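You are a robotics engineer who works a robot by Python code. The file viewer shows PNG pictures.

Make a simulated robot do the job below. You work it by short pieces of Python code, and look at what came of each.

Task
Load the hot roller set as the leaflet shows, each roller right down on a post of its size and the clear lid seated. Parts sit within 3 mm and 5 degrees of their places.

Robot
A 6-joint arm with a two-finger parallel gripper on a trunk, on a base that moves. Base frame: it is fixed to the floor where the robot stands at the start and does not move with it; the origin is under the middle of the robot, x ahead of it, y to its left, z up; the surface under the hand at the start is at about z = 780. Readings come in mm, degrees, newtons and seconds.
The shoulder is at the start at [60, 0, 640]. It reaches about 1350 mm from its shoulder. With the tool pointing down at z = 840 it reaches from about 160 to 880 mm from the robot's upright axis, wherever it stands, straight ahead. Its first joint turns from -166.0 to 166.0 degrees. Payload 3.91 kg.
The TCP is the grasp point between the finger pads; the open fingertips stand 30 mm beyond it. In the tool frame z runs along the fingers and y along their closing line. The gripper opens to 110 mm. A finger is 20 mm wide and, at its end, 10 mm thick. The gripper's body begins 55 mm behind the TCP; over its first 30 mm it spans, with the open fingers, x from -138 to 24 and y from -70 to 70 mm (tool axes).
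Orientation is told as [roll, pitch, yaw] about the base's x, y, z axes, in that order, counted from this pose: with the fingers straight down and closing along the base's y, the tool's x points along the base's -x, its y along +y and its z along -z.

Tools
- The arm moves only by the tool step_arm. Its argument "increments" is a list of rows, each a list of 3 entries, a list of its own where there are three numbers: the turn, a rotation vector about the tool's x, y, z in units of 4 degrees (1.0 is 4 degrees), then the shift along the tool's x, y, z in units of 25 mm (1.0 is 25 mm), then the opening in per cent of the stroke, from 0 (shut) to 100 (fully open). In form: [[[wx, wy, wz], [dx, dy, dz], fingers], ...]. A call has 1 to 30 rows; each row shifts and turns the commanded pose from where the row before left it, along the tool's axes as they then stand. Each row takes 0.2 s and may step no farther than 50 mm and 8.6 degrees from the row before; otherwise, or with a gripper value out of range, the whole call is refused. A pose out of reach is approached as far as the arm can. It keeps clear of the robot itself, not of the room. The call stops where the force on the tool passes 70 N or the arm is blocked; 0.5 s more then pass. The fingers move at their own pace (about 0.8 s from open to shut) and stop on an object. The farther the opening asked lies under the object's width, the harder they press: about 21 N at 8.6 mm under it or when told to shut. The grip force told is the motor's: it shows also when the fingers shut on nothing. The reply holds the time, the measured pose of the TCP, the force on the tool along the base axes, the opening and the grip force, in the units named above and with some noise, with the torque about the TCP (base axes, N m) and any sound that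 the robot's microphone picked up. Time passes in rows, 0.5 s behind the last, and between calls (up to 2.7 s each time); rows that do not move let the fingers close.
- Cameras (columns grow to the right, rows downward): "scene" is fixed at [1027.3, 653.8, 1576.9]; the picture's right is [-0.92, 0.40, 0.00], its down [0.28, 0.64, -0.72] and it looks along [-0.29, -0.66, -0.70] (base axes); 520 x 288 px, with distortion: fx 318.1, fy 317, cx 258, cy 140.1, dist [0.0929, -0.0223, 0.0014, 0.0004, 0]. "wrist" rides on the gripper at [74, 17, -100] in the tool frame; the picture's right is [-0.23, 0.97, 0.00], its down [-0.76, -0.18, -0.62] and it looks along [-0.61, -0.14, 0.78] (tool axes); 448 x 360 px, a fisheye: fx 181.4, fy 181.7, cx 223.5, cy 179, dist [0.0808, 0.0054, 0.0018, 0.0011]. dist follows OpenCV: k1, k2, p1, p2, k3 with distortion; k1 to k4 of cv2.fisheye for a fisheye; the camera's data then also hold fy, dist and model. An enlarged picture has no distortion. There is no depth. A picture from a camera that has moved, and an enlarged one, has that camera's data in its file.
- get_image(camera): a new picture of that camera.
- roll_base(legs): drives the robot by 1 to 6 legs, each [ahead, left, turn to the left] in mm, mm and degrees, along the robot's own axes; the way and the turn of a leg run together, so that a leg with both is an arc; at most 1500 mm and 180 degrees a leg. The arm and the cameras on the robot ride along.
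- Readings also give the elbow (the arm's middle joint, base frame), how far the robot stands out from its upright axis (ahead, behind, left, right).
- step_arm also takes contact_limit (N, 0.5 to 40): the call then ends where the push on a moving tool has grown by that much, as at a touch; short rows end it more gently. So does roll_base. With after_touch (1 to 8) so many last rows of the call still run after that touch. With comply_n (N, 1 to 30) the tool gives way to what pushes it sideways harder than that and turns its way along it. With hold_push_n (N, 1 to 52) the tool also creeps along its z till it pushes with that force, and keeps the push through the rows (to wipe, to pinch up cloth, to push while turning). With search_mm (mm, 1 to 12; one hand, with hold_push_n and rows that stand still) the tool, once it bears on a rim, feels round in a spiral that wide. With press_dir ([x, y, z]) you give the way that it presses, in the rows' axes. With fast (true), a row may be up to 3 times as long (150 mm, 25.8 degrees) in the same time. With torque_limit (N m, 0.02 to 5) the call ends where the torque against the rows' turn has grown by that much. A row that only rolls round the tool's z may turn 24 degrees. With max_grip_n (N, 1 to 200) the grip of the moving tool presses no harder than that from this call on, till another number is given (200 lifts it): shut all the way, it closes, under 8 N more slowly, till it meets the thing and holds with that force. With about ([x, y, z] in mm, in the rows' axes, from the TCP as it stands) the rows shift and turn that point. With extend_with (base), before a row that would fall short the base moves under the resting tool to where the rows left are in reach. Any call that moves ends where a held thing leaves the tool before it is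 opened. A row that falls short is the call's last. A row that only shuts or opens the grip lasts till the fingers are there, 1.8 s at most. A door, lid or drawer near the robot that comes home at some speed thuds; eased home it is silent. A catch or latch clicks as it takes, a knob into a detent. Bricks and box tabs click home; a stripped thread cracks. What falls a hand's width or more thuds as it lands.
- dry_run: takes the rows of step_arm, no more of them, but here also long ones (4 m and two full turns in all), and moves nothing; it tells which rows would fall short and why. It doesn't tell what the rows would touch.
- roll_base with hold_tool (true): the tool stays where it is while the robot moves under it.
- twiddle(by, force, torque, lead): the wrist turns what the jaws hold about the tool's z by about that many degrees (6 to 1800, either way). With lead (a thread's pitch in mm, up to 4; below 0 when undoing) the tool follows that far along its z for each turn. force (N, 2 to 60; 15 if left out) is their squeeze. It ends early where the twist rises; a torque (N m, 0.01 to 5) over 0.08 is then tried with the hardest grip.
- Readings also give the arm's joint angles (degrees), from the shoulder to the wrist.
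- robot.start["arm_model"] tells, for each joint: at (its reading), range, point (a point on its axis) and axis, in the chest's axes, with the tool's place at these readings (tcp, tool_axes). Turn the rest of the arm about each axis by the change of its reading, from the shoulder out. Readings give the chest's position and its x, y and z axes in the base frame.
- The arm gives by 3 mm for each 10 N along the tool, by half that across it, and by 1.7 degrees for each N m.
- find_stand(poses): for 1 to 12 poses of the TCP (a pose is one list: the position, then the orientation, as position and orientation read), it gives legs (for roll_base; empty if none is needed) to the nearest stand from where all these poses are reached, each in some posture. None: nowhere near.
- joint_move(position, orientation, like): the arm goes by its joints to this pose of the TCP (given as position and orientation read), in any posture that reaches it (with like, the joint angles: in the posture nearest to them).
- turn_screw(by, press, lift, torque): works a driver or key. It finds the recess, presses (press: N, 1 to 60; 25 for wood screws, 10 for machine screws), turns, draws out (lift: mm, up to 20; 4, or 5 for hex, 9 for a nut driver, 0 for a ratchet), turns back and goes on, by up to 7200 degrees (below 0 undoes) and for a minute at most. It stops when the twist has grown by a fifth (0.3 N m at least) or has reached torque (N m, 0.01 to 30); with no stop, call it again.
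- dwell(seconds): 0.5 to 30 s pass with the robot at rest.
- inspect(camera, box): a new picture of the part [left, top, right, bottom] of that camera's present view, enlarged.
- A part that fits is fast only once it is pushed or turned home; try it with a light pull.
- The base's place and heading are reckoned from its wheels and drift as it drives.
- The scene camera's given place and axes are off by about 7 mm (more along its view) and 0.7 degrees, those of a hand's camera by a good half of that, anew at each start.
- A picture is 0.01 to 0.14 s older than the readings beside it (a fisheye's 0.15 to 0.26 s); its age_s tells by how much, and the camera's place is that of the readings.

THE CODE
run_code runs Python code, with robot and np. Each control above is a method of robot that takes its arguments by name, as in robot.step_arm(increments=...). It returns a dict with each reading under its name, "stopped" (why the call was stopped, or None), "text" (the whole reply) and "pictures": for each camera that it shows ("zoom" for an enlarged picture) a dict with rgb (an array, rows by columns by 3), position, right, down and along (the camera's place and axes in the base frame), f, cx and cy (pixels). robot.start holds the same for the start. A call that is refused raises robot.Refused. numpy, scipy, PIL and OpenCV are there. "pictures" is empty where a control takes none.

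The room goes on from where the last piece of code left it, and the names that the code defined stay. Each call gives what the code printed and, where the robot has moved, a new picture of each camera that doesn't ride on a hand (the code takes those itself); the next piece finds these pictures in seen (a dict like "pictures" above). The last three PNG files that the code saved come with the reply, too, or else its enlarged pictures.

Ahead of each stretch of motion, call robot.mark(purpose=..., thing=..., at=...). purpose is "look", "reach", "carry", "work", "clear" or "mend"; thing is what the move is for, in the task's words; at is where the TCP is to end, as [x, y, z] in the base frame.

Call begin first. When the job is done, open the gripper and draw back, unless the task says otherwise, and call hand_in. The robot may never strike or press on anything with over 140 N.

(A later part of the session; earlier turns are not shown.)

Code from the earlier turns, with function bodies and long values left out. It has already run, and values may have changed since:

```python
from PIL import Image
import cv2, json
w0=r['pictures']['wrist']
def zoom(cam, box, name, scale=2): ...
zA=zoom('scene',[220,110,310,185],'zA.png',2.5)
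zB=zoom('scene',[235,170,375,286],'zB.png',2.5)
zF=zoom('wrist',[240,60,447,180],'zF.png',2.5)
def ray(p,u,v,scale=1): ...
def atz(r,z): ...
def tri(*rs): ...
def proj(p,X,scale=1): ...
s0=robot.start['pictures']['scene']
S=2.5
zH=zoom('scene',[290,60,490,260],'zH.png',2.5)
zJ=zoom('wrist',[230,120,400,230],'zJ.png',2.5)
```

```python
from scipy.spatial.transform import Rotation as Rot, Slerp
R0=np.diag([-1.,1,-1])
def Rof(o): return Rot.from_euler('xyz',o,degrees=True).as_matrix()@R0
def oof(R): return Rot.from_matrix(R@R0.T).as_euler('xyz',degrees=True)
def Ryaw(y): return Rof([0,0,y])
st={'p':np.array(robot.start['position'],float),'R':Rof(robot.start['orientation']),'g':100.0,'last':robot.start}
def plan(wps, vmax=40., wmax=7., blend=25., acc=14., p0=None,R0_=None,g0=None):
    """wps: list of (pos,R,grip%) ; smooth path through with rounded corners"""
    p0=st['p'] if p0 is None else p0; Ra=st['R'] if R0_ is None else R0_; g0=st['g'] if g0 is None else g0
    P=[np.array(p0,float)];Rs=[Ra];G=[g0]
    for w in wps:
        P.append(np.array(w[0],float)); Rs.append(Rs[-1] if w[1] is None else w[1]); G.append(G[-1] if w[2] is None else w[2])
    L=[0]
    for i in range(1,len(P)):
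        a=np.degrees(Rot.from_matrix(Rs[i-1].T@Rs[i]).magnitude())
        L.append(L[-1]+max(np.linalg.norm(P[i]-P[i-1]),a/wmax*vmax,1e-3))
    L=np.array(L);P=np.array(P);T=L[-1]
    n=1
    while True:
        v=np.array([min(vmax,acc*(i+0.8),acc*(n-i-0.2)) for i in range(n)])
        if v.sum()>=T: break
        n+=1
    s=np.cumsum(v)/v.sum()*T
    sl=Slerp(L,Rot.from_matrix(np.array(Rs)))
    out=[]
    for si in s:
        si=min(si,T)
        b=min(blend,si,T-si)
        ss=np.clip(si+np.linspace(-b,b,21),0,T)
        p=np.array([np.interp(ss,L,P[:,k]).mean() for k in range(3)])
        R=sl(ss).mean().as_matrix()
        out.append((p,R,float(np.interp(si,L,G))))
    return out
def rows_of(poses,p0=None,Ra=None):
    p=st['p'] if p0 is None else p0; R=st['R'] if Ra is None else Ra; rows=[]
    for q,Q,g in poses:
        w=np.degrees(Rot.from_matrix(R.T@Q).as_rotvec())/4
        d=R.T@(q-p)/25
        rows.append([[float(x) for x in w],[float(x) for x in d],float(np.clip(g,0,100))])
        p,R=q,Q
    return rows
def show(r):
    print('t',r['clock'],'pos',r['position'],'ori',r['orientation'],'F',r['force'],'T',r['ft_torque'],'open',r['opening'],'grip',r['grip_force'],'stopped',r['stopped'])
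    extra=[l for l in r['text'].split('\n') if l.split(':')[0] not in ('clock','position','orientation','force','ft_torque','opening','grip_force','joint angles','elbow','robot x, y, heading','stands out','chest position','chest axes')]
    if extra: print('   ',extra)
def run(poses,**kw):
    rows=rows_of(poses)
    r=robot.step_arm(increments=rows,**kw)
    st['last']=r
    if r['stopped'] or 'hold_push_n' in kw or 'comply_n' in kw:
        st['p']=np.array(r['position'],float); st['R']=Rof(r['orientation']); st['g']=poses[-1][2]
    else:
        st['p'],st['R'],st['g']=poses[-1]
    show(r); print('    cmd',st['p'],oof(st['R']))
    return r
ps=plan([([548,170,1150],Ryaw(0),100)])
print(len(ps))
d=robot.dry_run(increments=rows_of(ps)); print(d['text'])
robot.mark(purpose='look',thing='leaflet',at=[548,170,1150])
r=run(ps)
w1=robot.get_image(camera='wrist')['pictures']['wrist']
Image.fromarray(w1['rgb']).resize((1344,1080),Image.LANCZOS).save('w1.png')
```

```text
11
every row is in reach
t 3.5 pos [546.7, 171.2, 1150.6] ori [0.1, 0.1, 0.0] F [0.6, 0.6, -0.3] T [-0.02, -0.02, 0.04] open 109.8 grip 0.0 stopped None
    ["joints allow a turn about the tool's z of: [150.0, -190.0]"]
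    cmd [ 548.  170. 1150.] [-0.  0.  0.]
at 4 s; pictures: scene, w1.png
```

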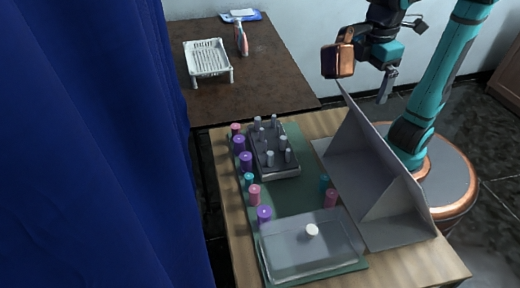

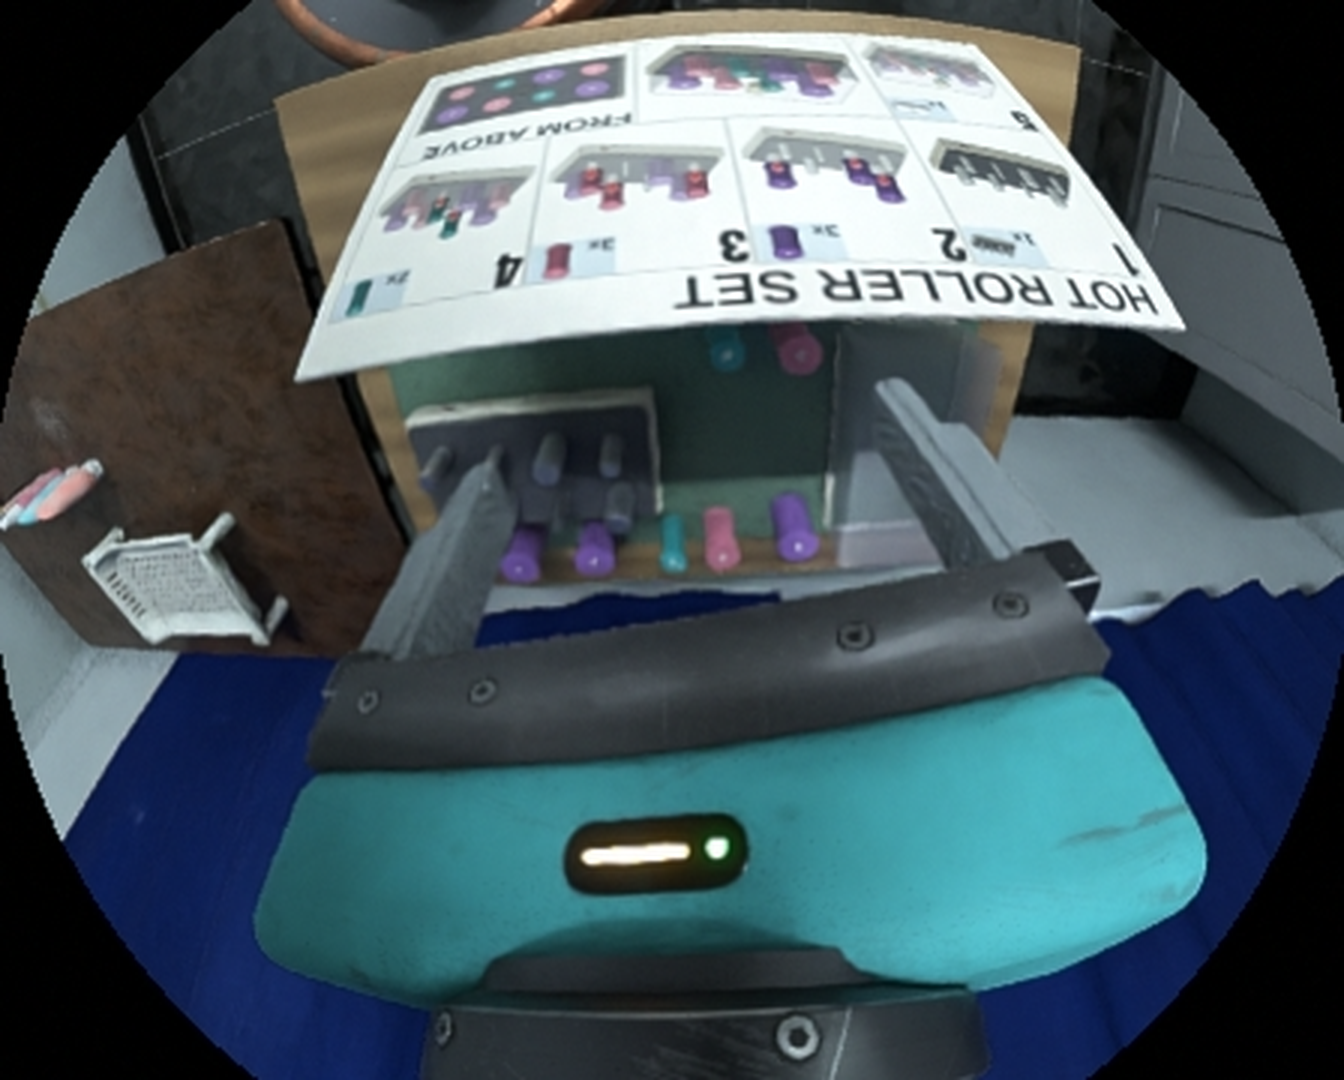

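```python
zL1=zoom('wrist',[230,10,390,110],'t.png',2.5); Image.open('t.png').rotate(180).save('L1.png')
zL2=zoom('wrist',[110,10,260,115],'t.png',2.5); Image.open('t.png').rotate(180).save('L2.png')
import os; os.remove('t.png')
z1a=zoom('wrist',[130,95,290,200],'z1a.png',2.5)
```

```text
t.png {'position': array([ 473.1,  186.2, 1249.9]), 'right': array([ 0.2,  1. , -0. ]), 'down': array([ 0.8, -0.2,  0.6]), 'along': array([ 0.6, -0.1, -0.8]), 'f': 212.6, 'cx': -8.1, 'cy': 455.8, 'age_s': 0.203} (448, 448, 3)
t.png {'position': array([ 473.1,  186.2, 1249.9]), 'right': array([ 0.2,  1. , -0. ]), 'down': array([ 0.8, -0.2,  0.6]), 'along': array([ 0.6, -0.1, -0.8]), 'f': 380.1, 'cx': 348.7, 'cy': 552.9, 'age_s': 0.203} (448, 448, 3)
z1a.png {'position': array([ 473.1,  186.2, 1249.9]), 'right': array([ 0.2,  1. , -0. ]), 'down': array([ 0.8, -0.2,  0.6]), 'along': array([ 0.6, -0.1, -0.8]), 'f': 453.3, 'cx': 265.7, 'cy': 314.9, 'age_s': 0.203} (448, 448, 3)
at 4 s; pictures: L1.png, L2.png, z1a.png
```

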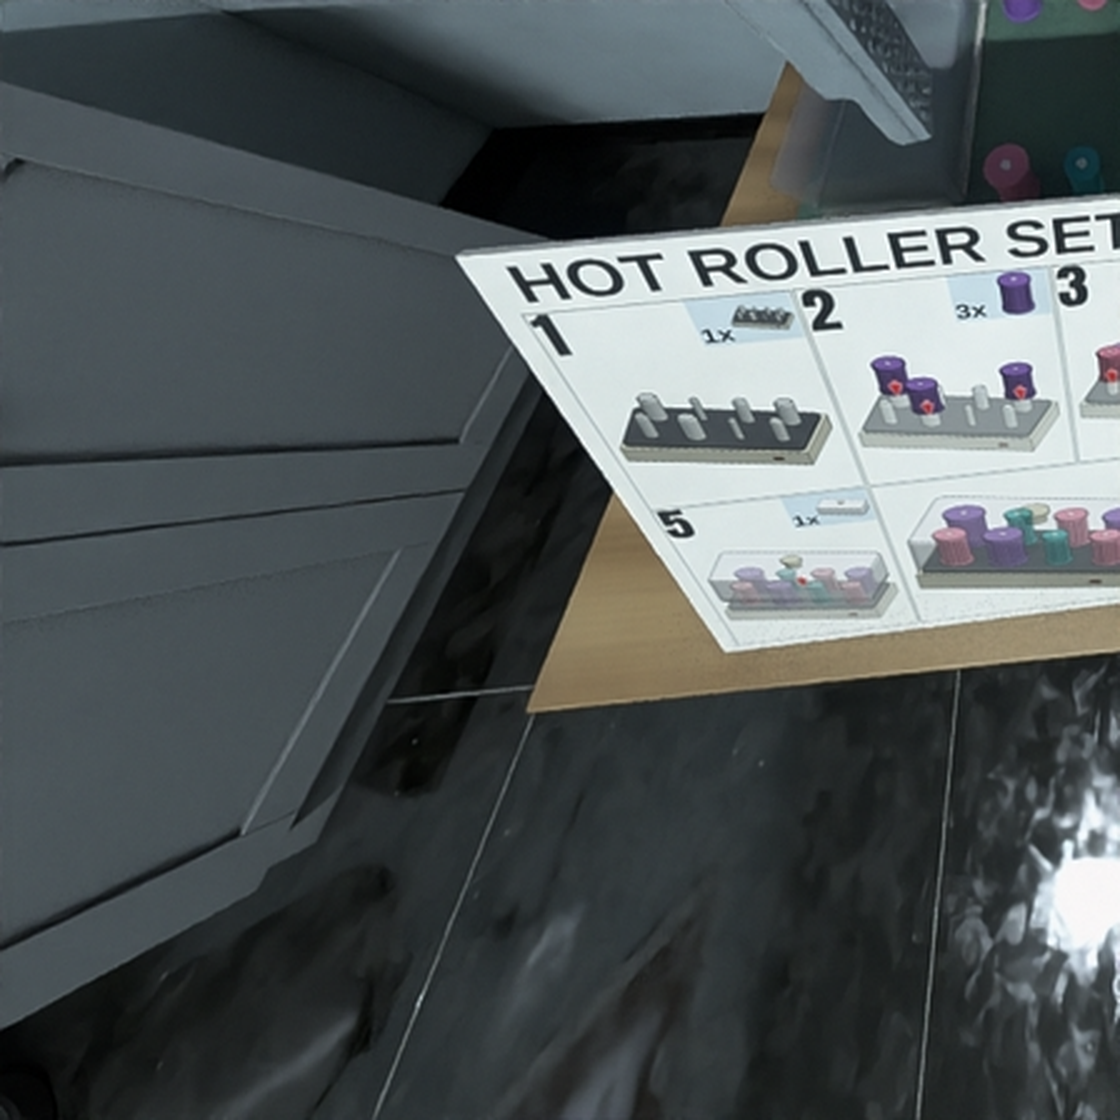

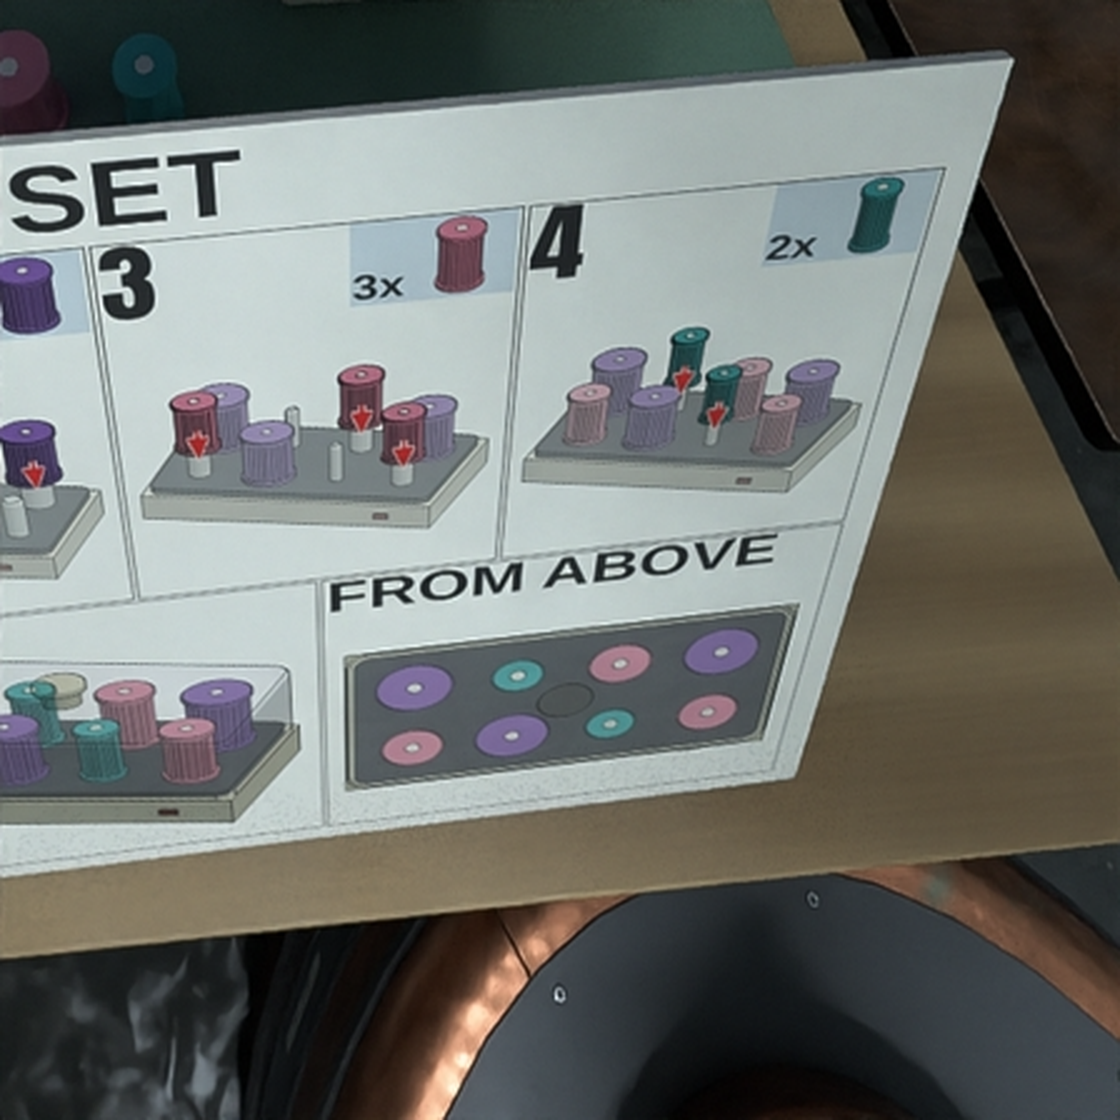

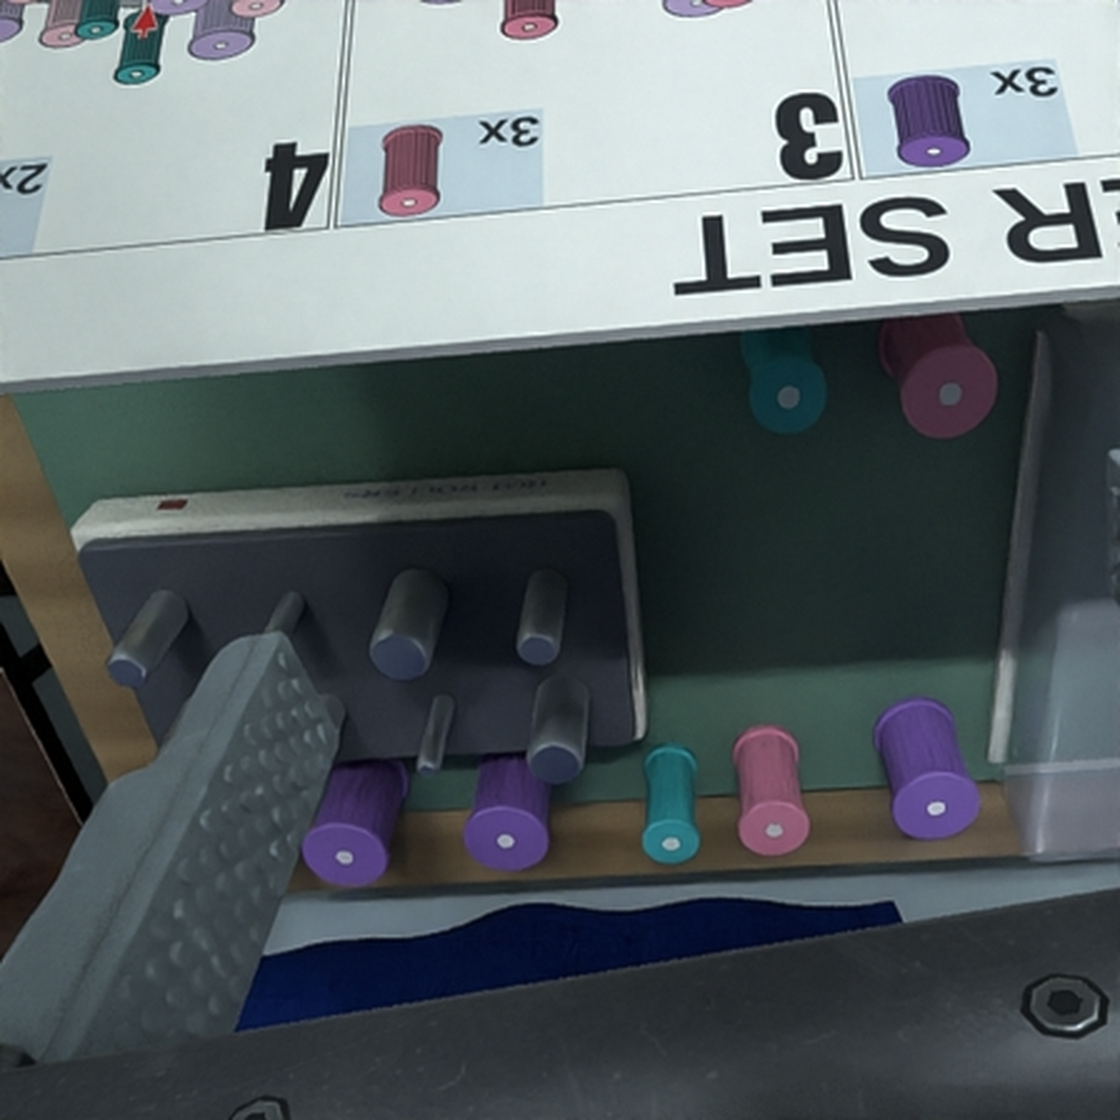

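```python
for i in range(3):
    r=robot.get_image(camera='wrist'); p=r['pictures']['wrist']; print(r.keys() if i==0 else '', p['position'], np.array(p['along'])*1000, r.get('position'))
z1b=zoom('wrist',[135,125,225,195],'z1b.png',2.5)
z1c=zoom('wrist',[210,105,290,195],'z1c.png',2.5)
zK=zoom('scene',[310,0,440,110],'zK.png',2.5)
```

```text
dict_keys(['stopped', 'text', 'taken', 'pictures']) [ 473.1  186.2 1249.9] [ 605.1 -142.6 -783.2] None
 [ 473.1  186.2 1249.9] [ 605.1 -142.6 -783.2] None
 [ 473.1  186.2 1249.9] [ 605.1 -142.6 -783.2] None
z1b.png {'position': array([ 473.1,  186.2, 1249.9]), 'right': array([ 0.2,  1. , -0. ]), 'down': array([ 0.8, -0.2,  0.6]), 'along': array([ 0.6, -0.1, -0.8]), 'f': 829.6, 'cx': 440.9, 'cy': 319.5, 'age_s': 0.203} (448, 448, 3)
z1c.png {'position': array([ 473.1,  186.2, 1249.9]), 'right': array([ 0.2,  1. , -0. ]), 'down': array([ 0.8, -0.2,  0.6]), 'along': array([ 0.6, -0.1, -0.8]), 'f': 842.7, 'cx': 89.4, 'cy': 371.1, 'age_s': 0.203} (448, 448, 3)
zK.png {'position': array([1027.3,  653.8, 1576.9]), 'right': array([-0.9,  0.4,  0. ]), 'down': array([ 0.3,  0.6, -0.7]), 'along': array([-0.3, -0.7, -0.7]), 'f': 845.5, 'cx': -43.4, 'cy': 367.4, 'age_s': 0.067} (289, 520, 3)
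at 4 s; pictures: z1b.png, z1c.png, zK.png
```

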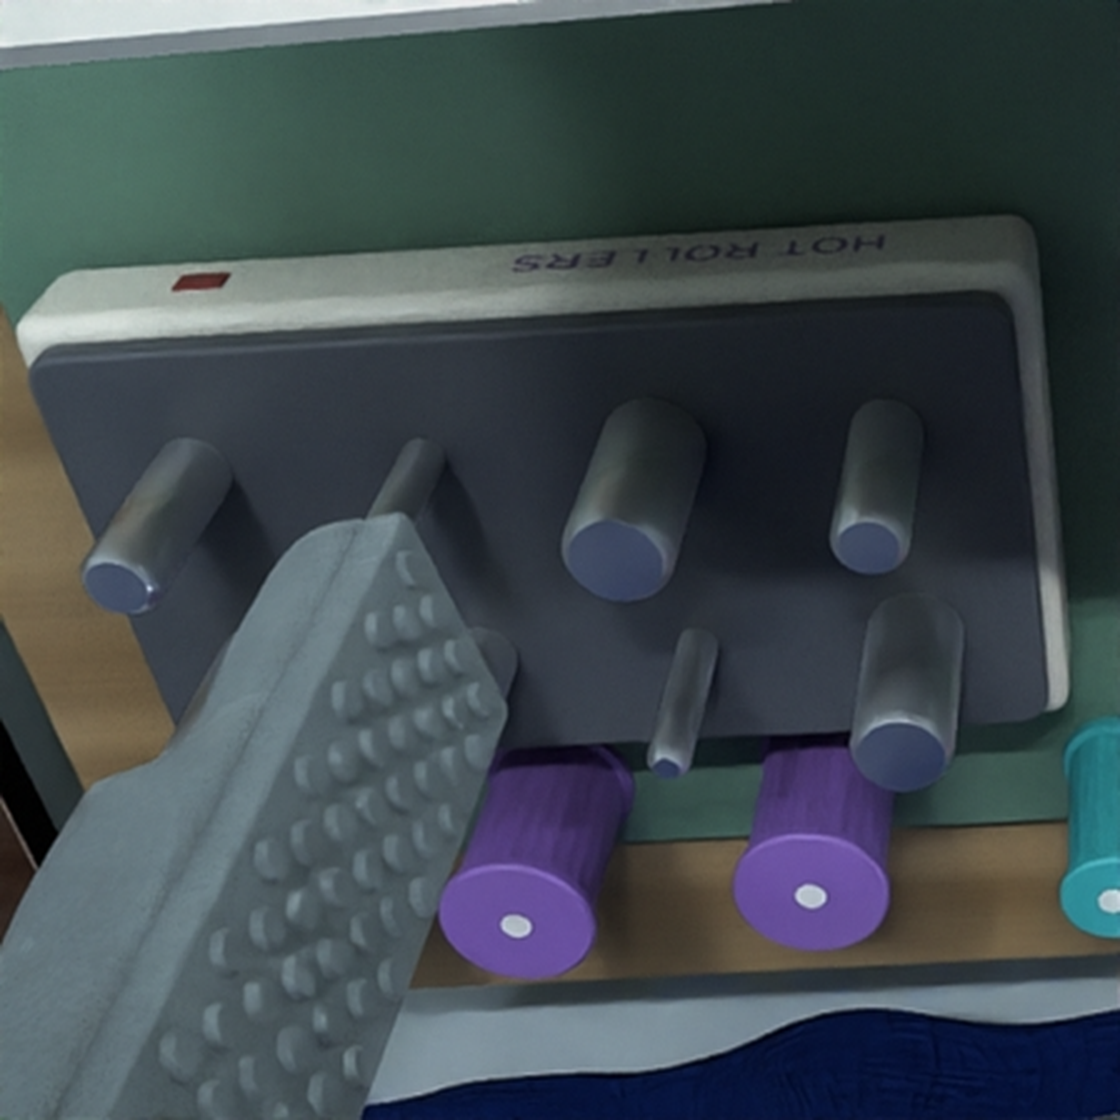

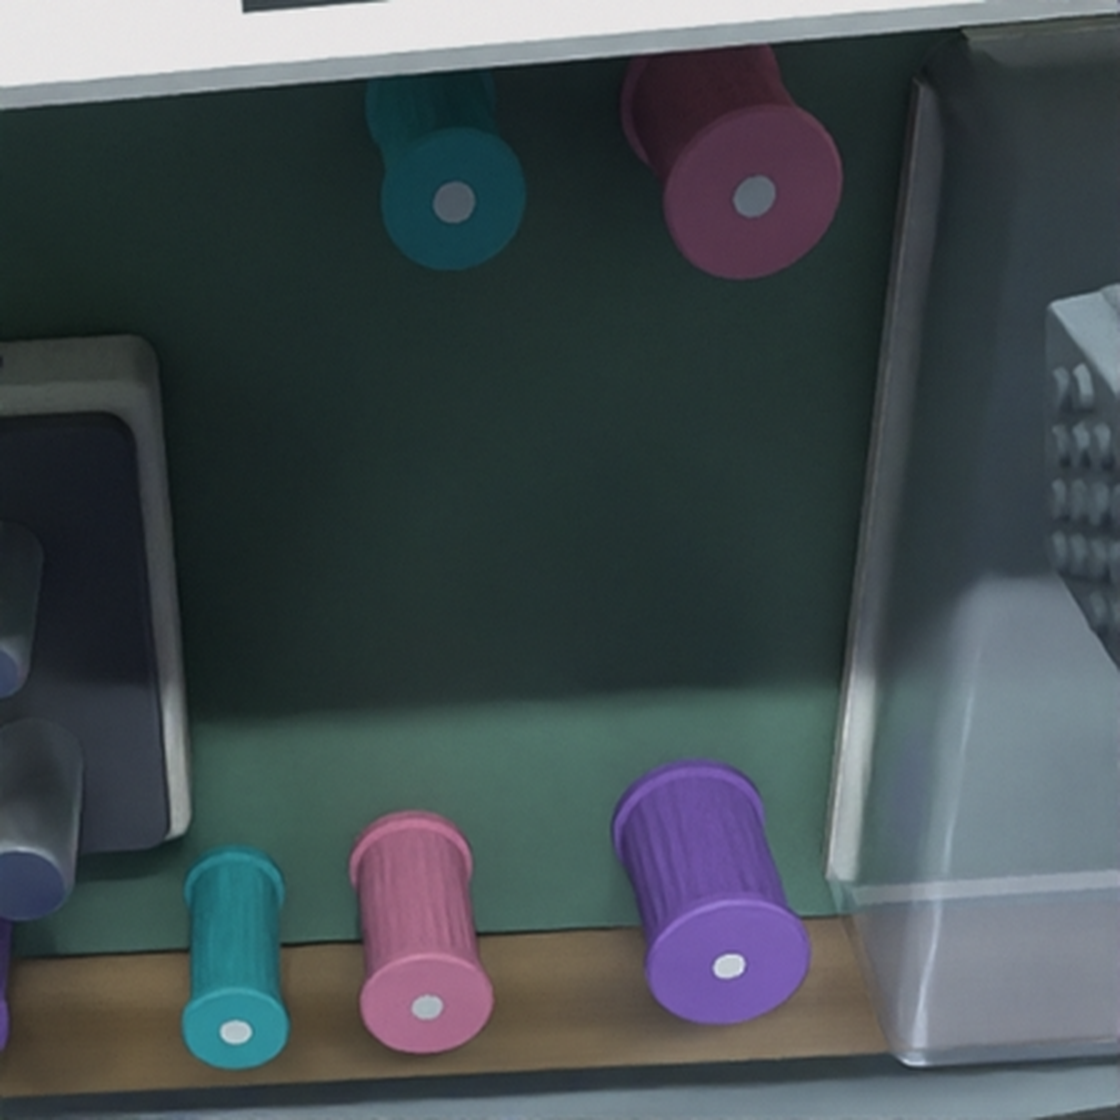

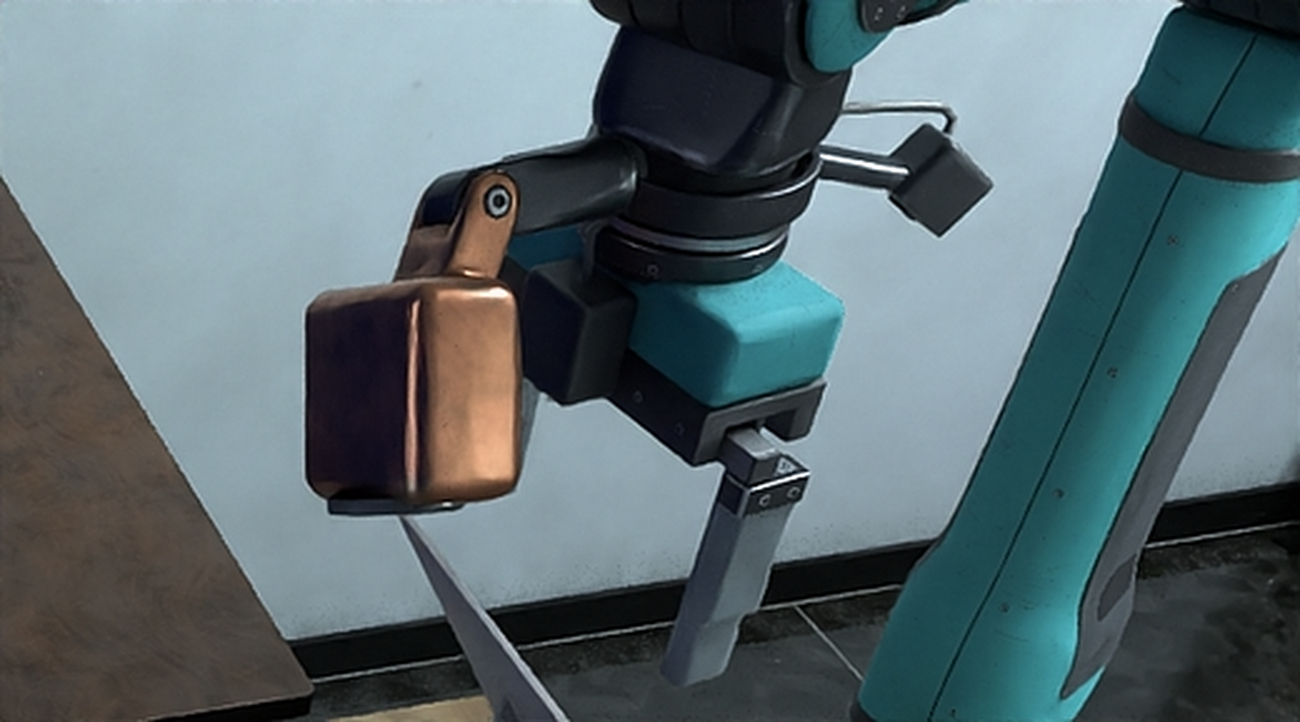

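```python
from scipy.optimize import least_squares
from scipy import ndimage as ndi
p=robot.get_image(camera='wrist')['pictures']['wrist']
a=cv2.cvtColor(p['rgb'],cv2.COLOR_RGB2GRAY).astype(np.float32)[10:110,120:380]; b=cv2.cvtColor(w1['rgb'],cv2.COLOR_RGB2GRAY).astype(np.float32)[10:110,120:380]
print('shift',cv2.phaseCorrelate(a,b))
def dot(z,u,v,S=2.5,rad=None):
    """centroid of the white dot near (u,v) given in scaled px; returns native px"""
    u=(u+.5)/S-.5; v=(v+.5)/S-.5
    rad=rad or 10
    im=z['rgb'].astype(float); m=im.min(2)
    x0,y0=int(round(u))-rad,int(round(v))-rad
    x0=max(x0,0);y0=max(y0,0)
    pa=m[y0:y0+2*rad+1,x0:x0+2*rad+1]
    hi=ndi.map_coordinates(ndi.gaussian_filter(m,0.7),[[v],[u]],order=1)[0]; lo=np.percentile(pa,35)
    w=np.clip((pa-lo)/(hi-lo),0,1)
    lab,n=ndi.label(w>0.5); k=lab[int(round(v))-y0,int(round(u))-x0]
    mk=ndi.binary_dilation(lab==k,iterations=1); w=np.clip((w-0.2)/0.6,0,1)*mk
    yy,xx=np.mgrid[:pa.shape[0],:pa.shape[1]]
    return np.array([(w*xx).sum()/w.sum()+x0,(w*yy).sum()/w.sum()+y0])
def nat(u,v,S=2.5): return np.array([(u+.5)/S-.5,(v+.5)/S-.5])
OBS=[] # (name, pic, view id, uv, sigma px)
def add(name,z,view,uv,s=0.5): OBS.append((name,z,view,np.array(uv,float),s))
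for n_,uv in dict(kA=(366,152),vA=(399,272),vB=(463,439),tA=(494,631),tB=(1222,639)).items(): add(n_,zA,'s',dot(zA,*uv))
for n_,uv in dict(tA=(298,37),kB=(334,121),vC=(395,261),tB=(778,43),kC=(823,146)).items(): add(n_,zB,'s',dot(zB,*uv,rad=7))
for n_,uv in dict(kA=(142,511),vA=(254,504),kB=(636,478),vC=(787,457),tB=(868,36),kC=(1015,32)).items(): add(n_,zJ,0,dot(zJ,*uv,rad=7))
for n_,uv in dict(vA=(515,926),vB=(810,896)).items(): add(n_,z1b,1,dot(z1b,*uv,rad=12))
for n_,uv in dict(tB=(454,202),kC=(754,196),tA=(235,1031),kB=(427,1007),vC=(729,966)).items(): add(n_,z1c,1,dot(z1c,*uv,rad=14))
# posts: N0..N3 near row from -y to +y, F0..F3 far row
for n_,uv in dict(N0=(737,52),N1=(778,152),N2=(824,262),N3=(875,380),F0=(580,76),F1=(618,180),F2=(657,290),F3=(701,411)).items(): add(n_,zA,'s',nat(*uv),0.7)
for n_,uv in dict(N0=(205,304),N1=(328,296),N2=(455,288),N3=(581,280),F0=(192,418),F3=(537,398)).items(): add(n_,zJ,0,nat(*uv),0.8)
for n_,uv in dict(N0=(117,587),N2=(616,560),N3=(868,547),F2=(667,767),F3=(900,756)).items(): add(n_,z1b,1,nat(*uv),0.7)
add('knob',zB,'s',nat(694,371),0.8); add('knob',zF,0,nat(743,945),1.0)
add('lt0',zH,'s',nat(617,58),1.5); add('lt0',zF,0,nat(494,598),1); add('lt0',zL2,1,nat(1119-1013,1119-60),1)
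add('lt1',zH,'s',nat(924,458),2); add('lt1',zL1,1,nat(1119-456,1119-256),1)
add('lb0',zF,0,nat(265,251),1); add('lb0',zL2,1,nat(1119-795,1119-777),1)
add('m0',zA,'s',nat(947,108),1); add('m0',zJ,0,nat(62,8),1)
add('m1',zA,'s',nat(291,217),1); add('m1',zJ,0,nat(62,493),1)
add('m2',zB,'s',nat(1042,600),1); add('m2',zF,0,nat(840,707),1)
for o in OBS[:25]: print(o[0],o[2],(o[3]+.5)*2.5-.5)
ROLL=['kA','vA','vB','tA','kB','vC','tB','kC']
POST=['N0','N1','N2','N3','F0','F1','F2','F3']
def camfix(z,view,C):
    A=np.array([z['right'],z['down'],z['along']]).T; pos=np.array(z['position'],float)
    if view=='s':
        e=C['s']; pos=pos+A@e[:3]; A=A@Rot.from_rotvec(np.radians(e[3:])).as_matrix()
    else:
        e=C['w']; pos=pos+A@e[:3]; A=A@Rot.from_rotvec(np.radians(e[3:])).as_matrix()
        if view in C:
            e=C[view]; pos=pos+e[:3]; A=Rot.from_rotvec(np.radians(e[3:])).as_matrix()@A
    q=dict(z); q['position']=pos; q['right'],q['down'],q['along']=A.T
    return q
def postxy(g,n_):
    th=np.radians(g[3]); u=np.array([-np.sin(th),np.cos(th),0]); nn=np.array([np.cos(th),np.sin(th),0])
    return np.array(g[:3])+u*g[4]*(int(n_[1])-1.5)+nn*g[5]*(0.5 if n_[0]=='F' else -0.5)
def BA(verbose=True,extra=None):
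    views=sorted({o[2] for o in OBS if o[2]!='s'})
    names=sorted({o[0] for o in OBS if o[0] not in POST})
    X0=[PT[n_] if n_ in PT else tri(*[ray(o[1],*o[3]) for o in OBS if o[0]==n_])[0] for n_ in names]
    x0=np.concatenate([np.zeros(12+6*len(views)),[690,-4,888,-9.5,52,54],np.ravel(X0)])
    def unpack(x):
        C={'s':x[:6],'w':x[6:12]}
        for i,v in enumerate(views): C[v]=x[12+6*i:18+6*i]
        k=12+6*len(views); g=x[k:k+6]; P=dict(zip(names,x[k+6:].reshape(-1,3)))
        for n_ in POST: P[n_]=postxy(g,n_)
        return C,g,P
    def res(x):
        C,g,P=unpack(x); r=[]; cache={}
        for n_,z,v,uv,s in OBS:
            if id(z) not in cache: cache[id(z)]=camfix(z,v,C)
            r.append((proj(cache[id(z)],P[n_])[0]-uv)/s)
        r.append(C['s']/np.array([5,5,8,.45,.45,.45])); r.append(C['w']/np.array([2.5,2.5,3,.25,.25,.25]))
        for v in views: r.append(C[v]/np.array([.7,.7,.7,.07,.07,.07]))
        zs=np.array([P[n_][2] for n_ in ROLL]); r.append((zs-zs.mean())/0.15)
        zs=np.array([P[n_][2] for n_ in ['m0','m1','m2']]); r.append((zs-zs.mean())/0.5)
        r.append([(P['lt0'][2]-P['lt1'][2])/1])
        if extra: r.append(extra(C,g,P))
        return np.concatenate(r)
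    s=least_squares(res,x0,loss='soft_l1',f_scale=2)
    C,g,P=unpack(s.x)
    cov=np.linalg.inv(s.jac.T@s.jac); sd=np.sqrt(np.diag(cov))
    if verbose:
        with np.printoptions(precision=2):
            for k_,v in C.items(): print(k_,v)
            print('sd w',sd[6:12]); k=12+6*len(views); print('grid',g,'sd',sd[k:k+6])
        for n_ in P: print(n_,P[n_],end='; ')
        r=res(s.x)[:2*len(OBS)].reshape(-1,2); print('\nrms',np.sqrt((r**2).mean()),[(o[0],o[2],np.round(e,1).tolist()) for o,e in zip(OBS,r) if np.abs(e).max()>1.8])
    return C,g,P
PT={}
C,G,PT=BA()
```

```text
shift ((0.003266383057678013, -0.010622278610249225), 0.9956810180522777)
kA s [365.6 151.4]
vA s [399.4 272.8]
vB s [462.7 439.5]
tA s [494.1 631.5]
tB s [1222.1  640. ]
tA s [298.1  37.6]
kB s [333.2 120.5]
vC s [394.7 260.8]
tB s [777.9  43.1]
kC s [822.7 146.3]
kA 0 [142.  510.3]
vA 0 [254.1 504.5]
kB 0 [635.9 478.3]
vC 0 [786.8 456.5]
tB 0 [867.9  35.4]
kC 0 [1014.6   32.5]
vA 1 [515.7 925.6]
vB 1 [810.3 895.9]
tB 1 [453.7 202. ]
kC 1 [754.2 196.2]
tA 1 [ 235.3 1031.7]
kB 1 [ 426.8 1006.8]
vC 1 [728.8 965.7]
N0 s [737.  52.]
N1 s [778. 152.]
s [ 2.53  3.44  9.11 -0.63 -0.57 -0.18]
w [-0.13  1.2  -0.74 -0.4   0.07  0.11]
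0 [-0.23 -0.15 -0.14 -0.   -0.01 -0.01]
1 [ 0.27  0.13  0.23  0.   -0.02  0.01]
sd w [2.38 2.46 2.78 0.14 0.13 0.14]
grid [702.17   1.55 879.01  -9.66  53.66  55.53] sd [2.77 2.54 3.09 0.2  0.22 0.36]
kA [ 786.4 -109.3  847.1]; kB [827.7 156.3 847.1]; kC [638.  252.8 847.2]; knob [758.3 343.2 886.7]; lb0 [361.7  23.7 783.4]; lt0 [ 509.9    2.  1040.6]; lt1 [ 570.8  415.1 1040.7]; m0 [ 550.3 -110.4  783.6]; m1 [ 804.1 -152.8  783.7]; m2 [642.4 438.  783.5]; tA [824.8 107.2 847.1]; tB [625.9 196.3 847.2]; vA [796.9 -47.9 847.1]; vB [804.9  30.8 847.1]; vC [831.6 232.2 847.1]; N0 [661.3 -73.1 879. ]; N1 [670.3 -20.2 879. ]; N2 [679.3  32.7 879. ]; N3 [688.3  85.6 879. ]; F0 [716.  -82.5 879. ]; F1 [725.  -29.6 879. ]; F2 [734.   23.3 879. ]; F3 [743.1  76.2 879. ]; 
rms 0.30737400798247283 []
at 4 s; pictures: none, as the robot has not moved
```

```python
def bp(z,view,u,v,h,S=2.5): return atz(ray(camfix(z,view,C),u,v,S),h)
def circ(pts):
    pts=np.array(pts)[:,:2]; A=np.c_[2*pts,np.ones(len(pts))]; s=np.linalg.lstsq(A,(pts**2).sum(1),rcond=None)[0]
    return s[:2],np.sqrt(s[2]+s[0]**2+s[1]**2)
for n_,pts in dict(vC=[(646,965),(810,958),(725,1024),(735,899)],kB=[(360,1002),(493,1000),(427,1053),(427,954)],tA=[(183,1027),(290,1025),(236,1069),(236,988)],kC=[(665,205),(842,180),(740,279),(765,105)],tB=[(381,200),(526,195),(450,270),(455,128)]).items():
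    c,r_=circ([bp(z1c,1,*p_,846.5) for p_ in pts]); print(n_,c,round(2*r_,1),PT[n_])
# post diameters: sides
for n_,pts in dict(N2=[(563,550),(675,548)],N3=[(832,540),(910,540)],F2=[(649,755),(691,757)]).items():
    print(n_,np.linalg.norm(bp(z1b,1,*pts[0],877)-bp(z1b,1,*pts[1],877)))
# plate corners by triangulation
def T(*a): return tri(*[ray(camfix(z,v,C),u,w,2.5) for z,v,u,w in a])
print('plate N3 corner',T((zA,'s',974,545),(z1b,1,1005,302),(zJ,0,604,174)))
print('plate N0 corner',T((zA,'s',786,98),(z1b,1,38,362),(zJ,0,124,206)))
print('plate F3 corner',T((zA,'s',631,609),(z1b,1,1042,714)))
print('plate F0 corner',T((zA,'s',488,143),(zJ,0,114,420)))
print('post foot N3',T((zA,'s',865,491),(z1b,1,886,431),(zJ,0,527,246)))
print('post foot N2',T((zA,'s',818,371),(z1b,1,652,446),(zJ,0,413,254)))
for uv in [(462,715),(978,571),(433,700),(361,447),(378,424),(843,314),(874,320),(985,550)]:
    print('lid',bp(zB,'s',*uv,784))
for uv in [(918,78),(828,878)]: print('lid1',bp(z1c,1,*uv,784))
print('knob',circ([bp(zB,'s',*p_,886.7) for p_ in [(655,371),(734,372),(692,338),(696,404)]]))
zM=zoom('scene',[255,200,370,288],'zM.png',2.5)
zN=zoom('scene',[295,215,335,245],'zN.png',2.5)
```

```text
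vC [831.2 232.1] 40.8 [831.6 232.2 847.1]
kB [827.4 156.4] 33.6 [827.7 156.3 847.1]
tA [824.5 107.5] 27.6 [824.8 107.2 847.1]
kC [637.9 252.8] 33.7 [638.  252.8 847.2]
tB [625.9 196.3] 27.8 [625.9 196.3 847.2]
N2 23.72808332374761
N3 16.423782968999706
F2 9.513061042601063
plate N3 corner (array([665.7, 118.9, 825.2]), [0.4, 0.4, 0.2])
plate N0 corner (array([628.7, -96.8, 826.5]), [0.7, 1.1, 0.7])
plate F3 corner (array([776.6,  99.7, 826. ]), [0.2, 0.2])
plate F0 corner (array([ 737.7, -116.4,  827.6]), [0.3, 0.3])
post foot N3 (array([688.9,  86.5, 829.4]), [0.8, 1.4, 1.0])
post foot N2 (array([679.8,  33.5, 830.5]), [0.9, 1.4, 1.0])
lid [872.3 388.6 784. ]
lid [658.9 418.7 784. ]
lid [880.1 379.1 784. ]
lid [864.5 272.5 784. ]
lid [853.7 265.7 784. ]
lid [644.5 298.2 784. ]
lid [633.7 306.1 784. ]
lid [651.1 412.5 784. ]
lid1 [646.  299.5 784. ]
lid1 [861.6 269.1 784. ]
knob (array([758.4, 343. ]), np.float64(14.251590830539817))
zM.png {'position': array([1027.3,  653.8, 1576.9]), 'right': array([-0.9,  0.4,  0. ]), 'down': array([ 0.3,  0.6, -0.7]), 'along': array([-0.3, -0.7, -0.7]), 'f': 1065.0, 'cx': 80.1, 'cy': -198.2, 'age_s': 0.067} (289, 520, 3)
zN.png {'position': array([1027.3,  653.8, 1576.9]), 'right': array([-0.9,  0.4,  0. ]), 'down': array([ 0.3,  0.6, -0.7]), 'along': array([-0.3, -0.7, -0.7]), 'f': 3093.2, 'cx': -287.9, 'cy': -722.3, 'age_s': 0.067} (289, 520, 3)
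at 4 s; pictures: zM.png, zN.png
```

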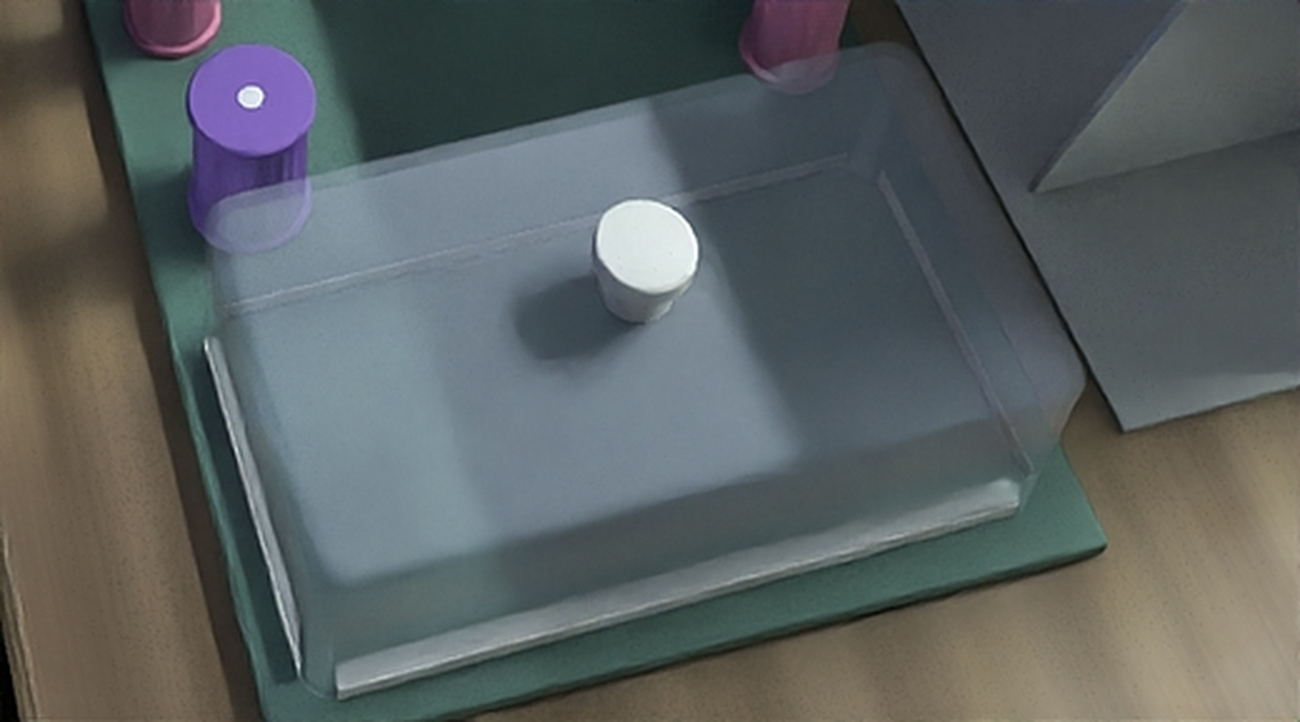

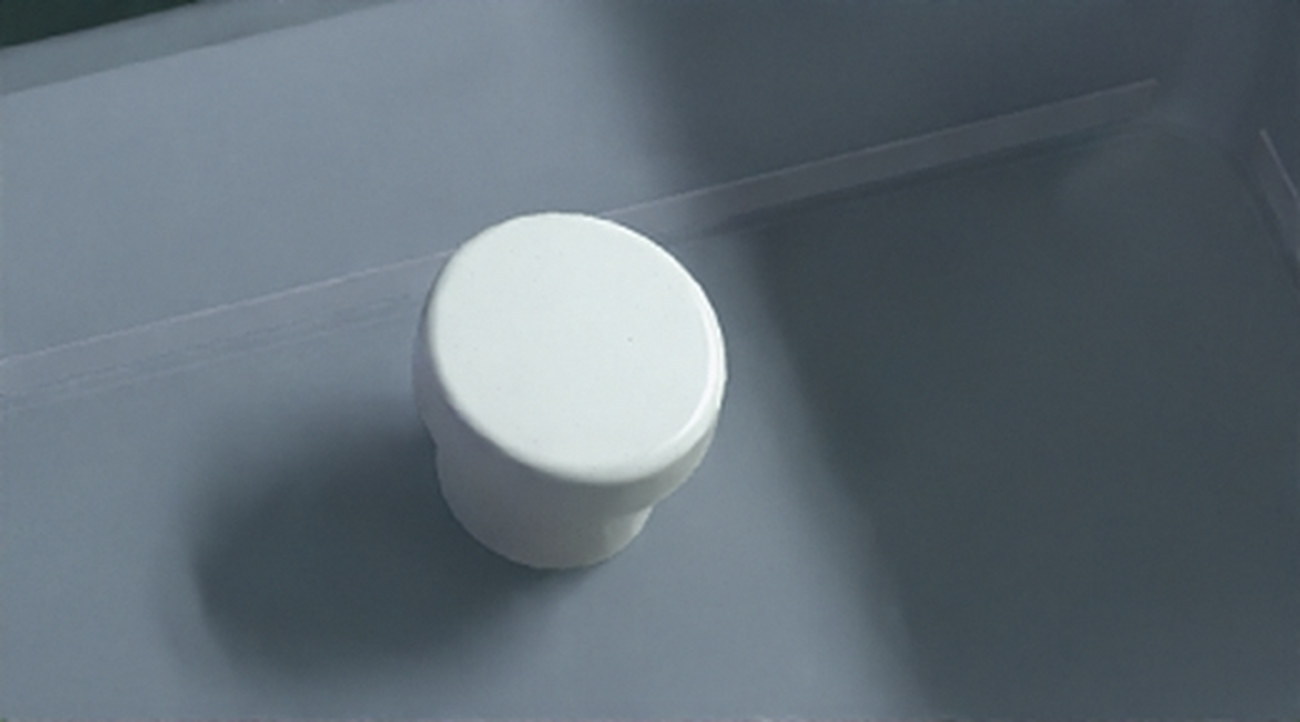

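```python
CAMT=np.array([74,17,-100.])
A0=Rof([0.1,0,0]).T@np.array([w0['right'],w0['down'],w0['along']]).T
A1=Rof([0.1,0.1,0]).T@np.array([w1['right'],w1['down'],w1['along']]).T
with np.printoptions(precision=4): print(A0,A1)
# exact mount: looks at a point on the tool's axis
zf1=zoom('wrist',[140,140,190,190],'zf1.png',2.5)
zf2=zoom('wrist',[280,115,330,165],'zf2.png',2.5)
AT=(A0+A1)/2; U,_,V=np.linalg.svd(AT); AT=U@V
def toolcam(z,C=None):
    q=dict(z); q['position']=CAMT.copy(); q['right'],q['down'],q['along']=AT.T
    if C is not None: q=camfix(q,'none',C)
    return q
for z,sg in ((zf1,-1),(zf2,1)):
    print(proj(toolcam(z,C),[[10,55*sg,30],[-10,55*sg,30],[10,65*sg,30],[10,55*sg,0],[-10,55*sg,0]],2.5))
```

```text
[[-0.228  -0.7622 -0.6058]
 [ 0.9737 -0.1772 -0.1436]
 [ 0.0022 -0.6225  0.7826]] [[-0.2278 -0.7618 -0.6065]
 [ 0.9737 -0.1765 -0.144 ]
 [ 0.0026 -0.6233  0.7819]]
zf1.png {'position': array([ 473.1,  186.2, 1249.9]), 'right': array([ 0.2,  1. , -0. ]), 'down': array([ 0.8, -0.2,  0.6]), 'along': array([ 0.6, -0.1, -0.8]), 'f': 1466.3, 'cx': 721.6, 'cy': 345.1, 'age_s': 0.203} (448, 448, 3)
zf2.png {'position': array([ 473.1,  186.2, 1249.9]), 'right': array([ 0.2,  1. , -0. ]), 'down': array([ 0.8, -0.2,  0.6]), 'along': array([ 0.6, -0.1, -0.8]), 'f': 1293.9, 'cx': -413.9, 'cy': 533.5, 'age_s': 0.203} (448, 448, 3)
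[[ 465.2  339.8]
 [ 667.9  718.4]
 [ 244.3  387.4]
 [ 220.9  784.1]
 [ 478.6 1186.9]]
[[ 201.6  351.7]
 [ 199.4  764.6]
 [ 449.7  298.3]
 [ 458.5  690.7]
 [ 430.6 1147.8]]
at 4 s; pictures: zf1.png, zf2.png
```

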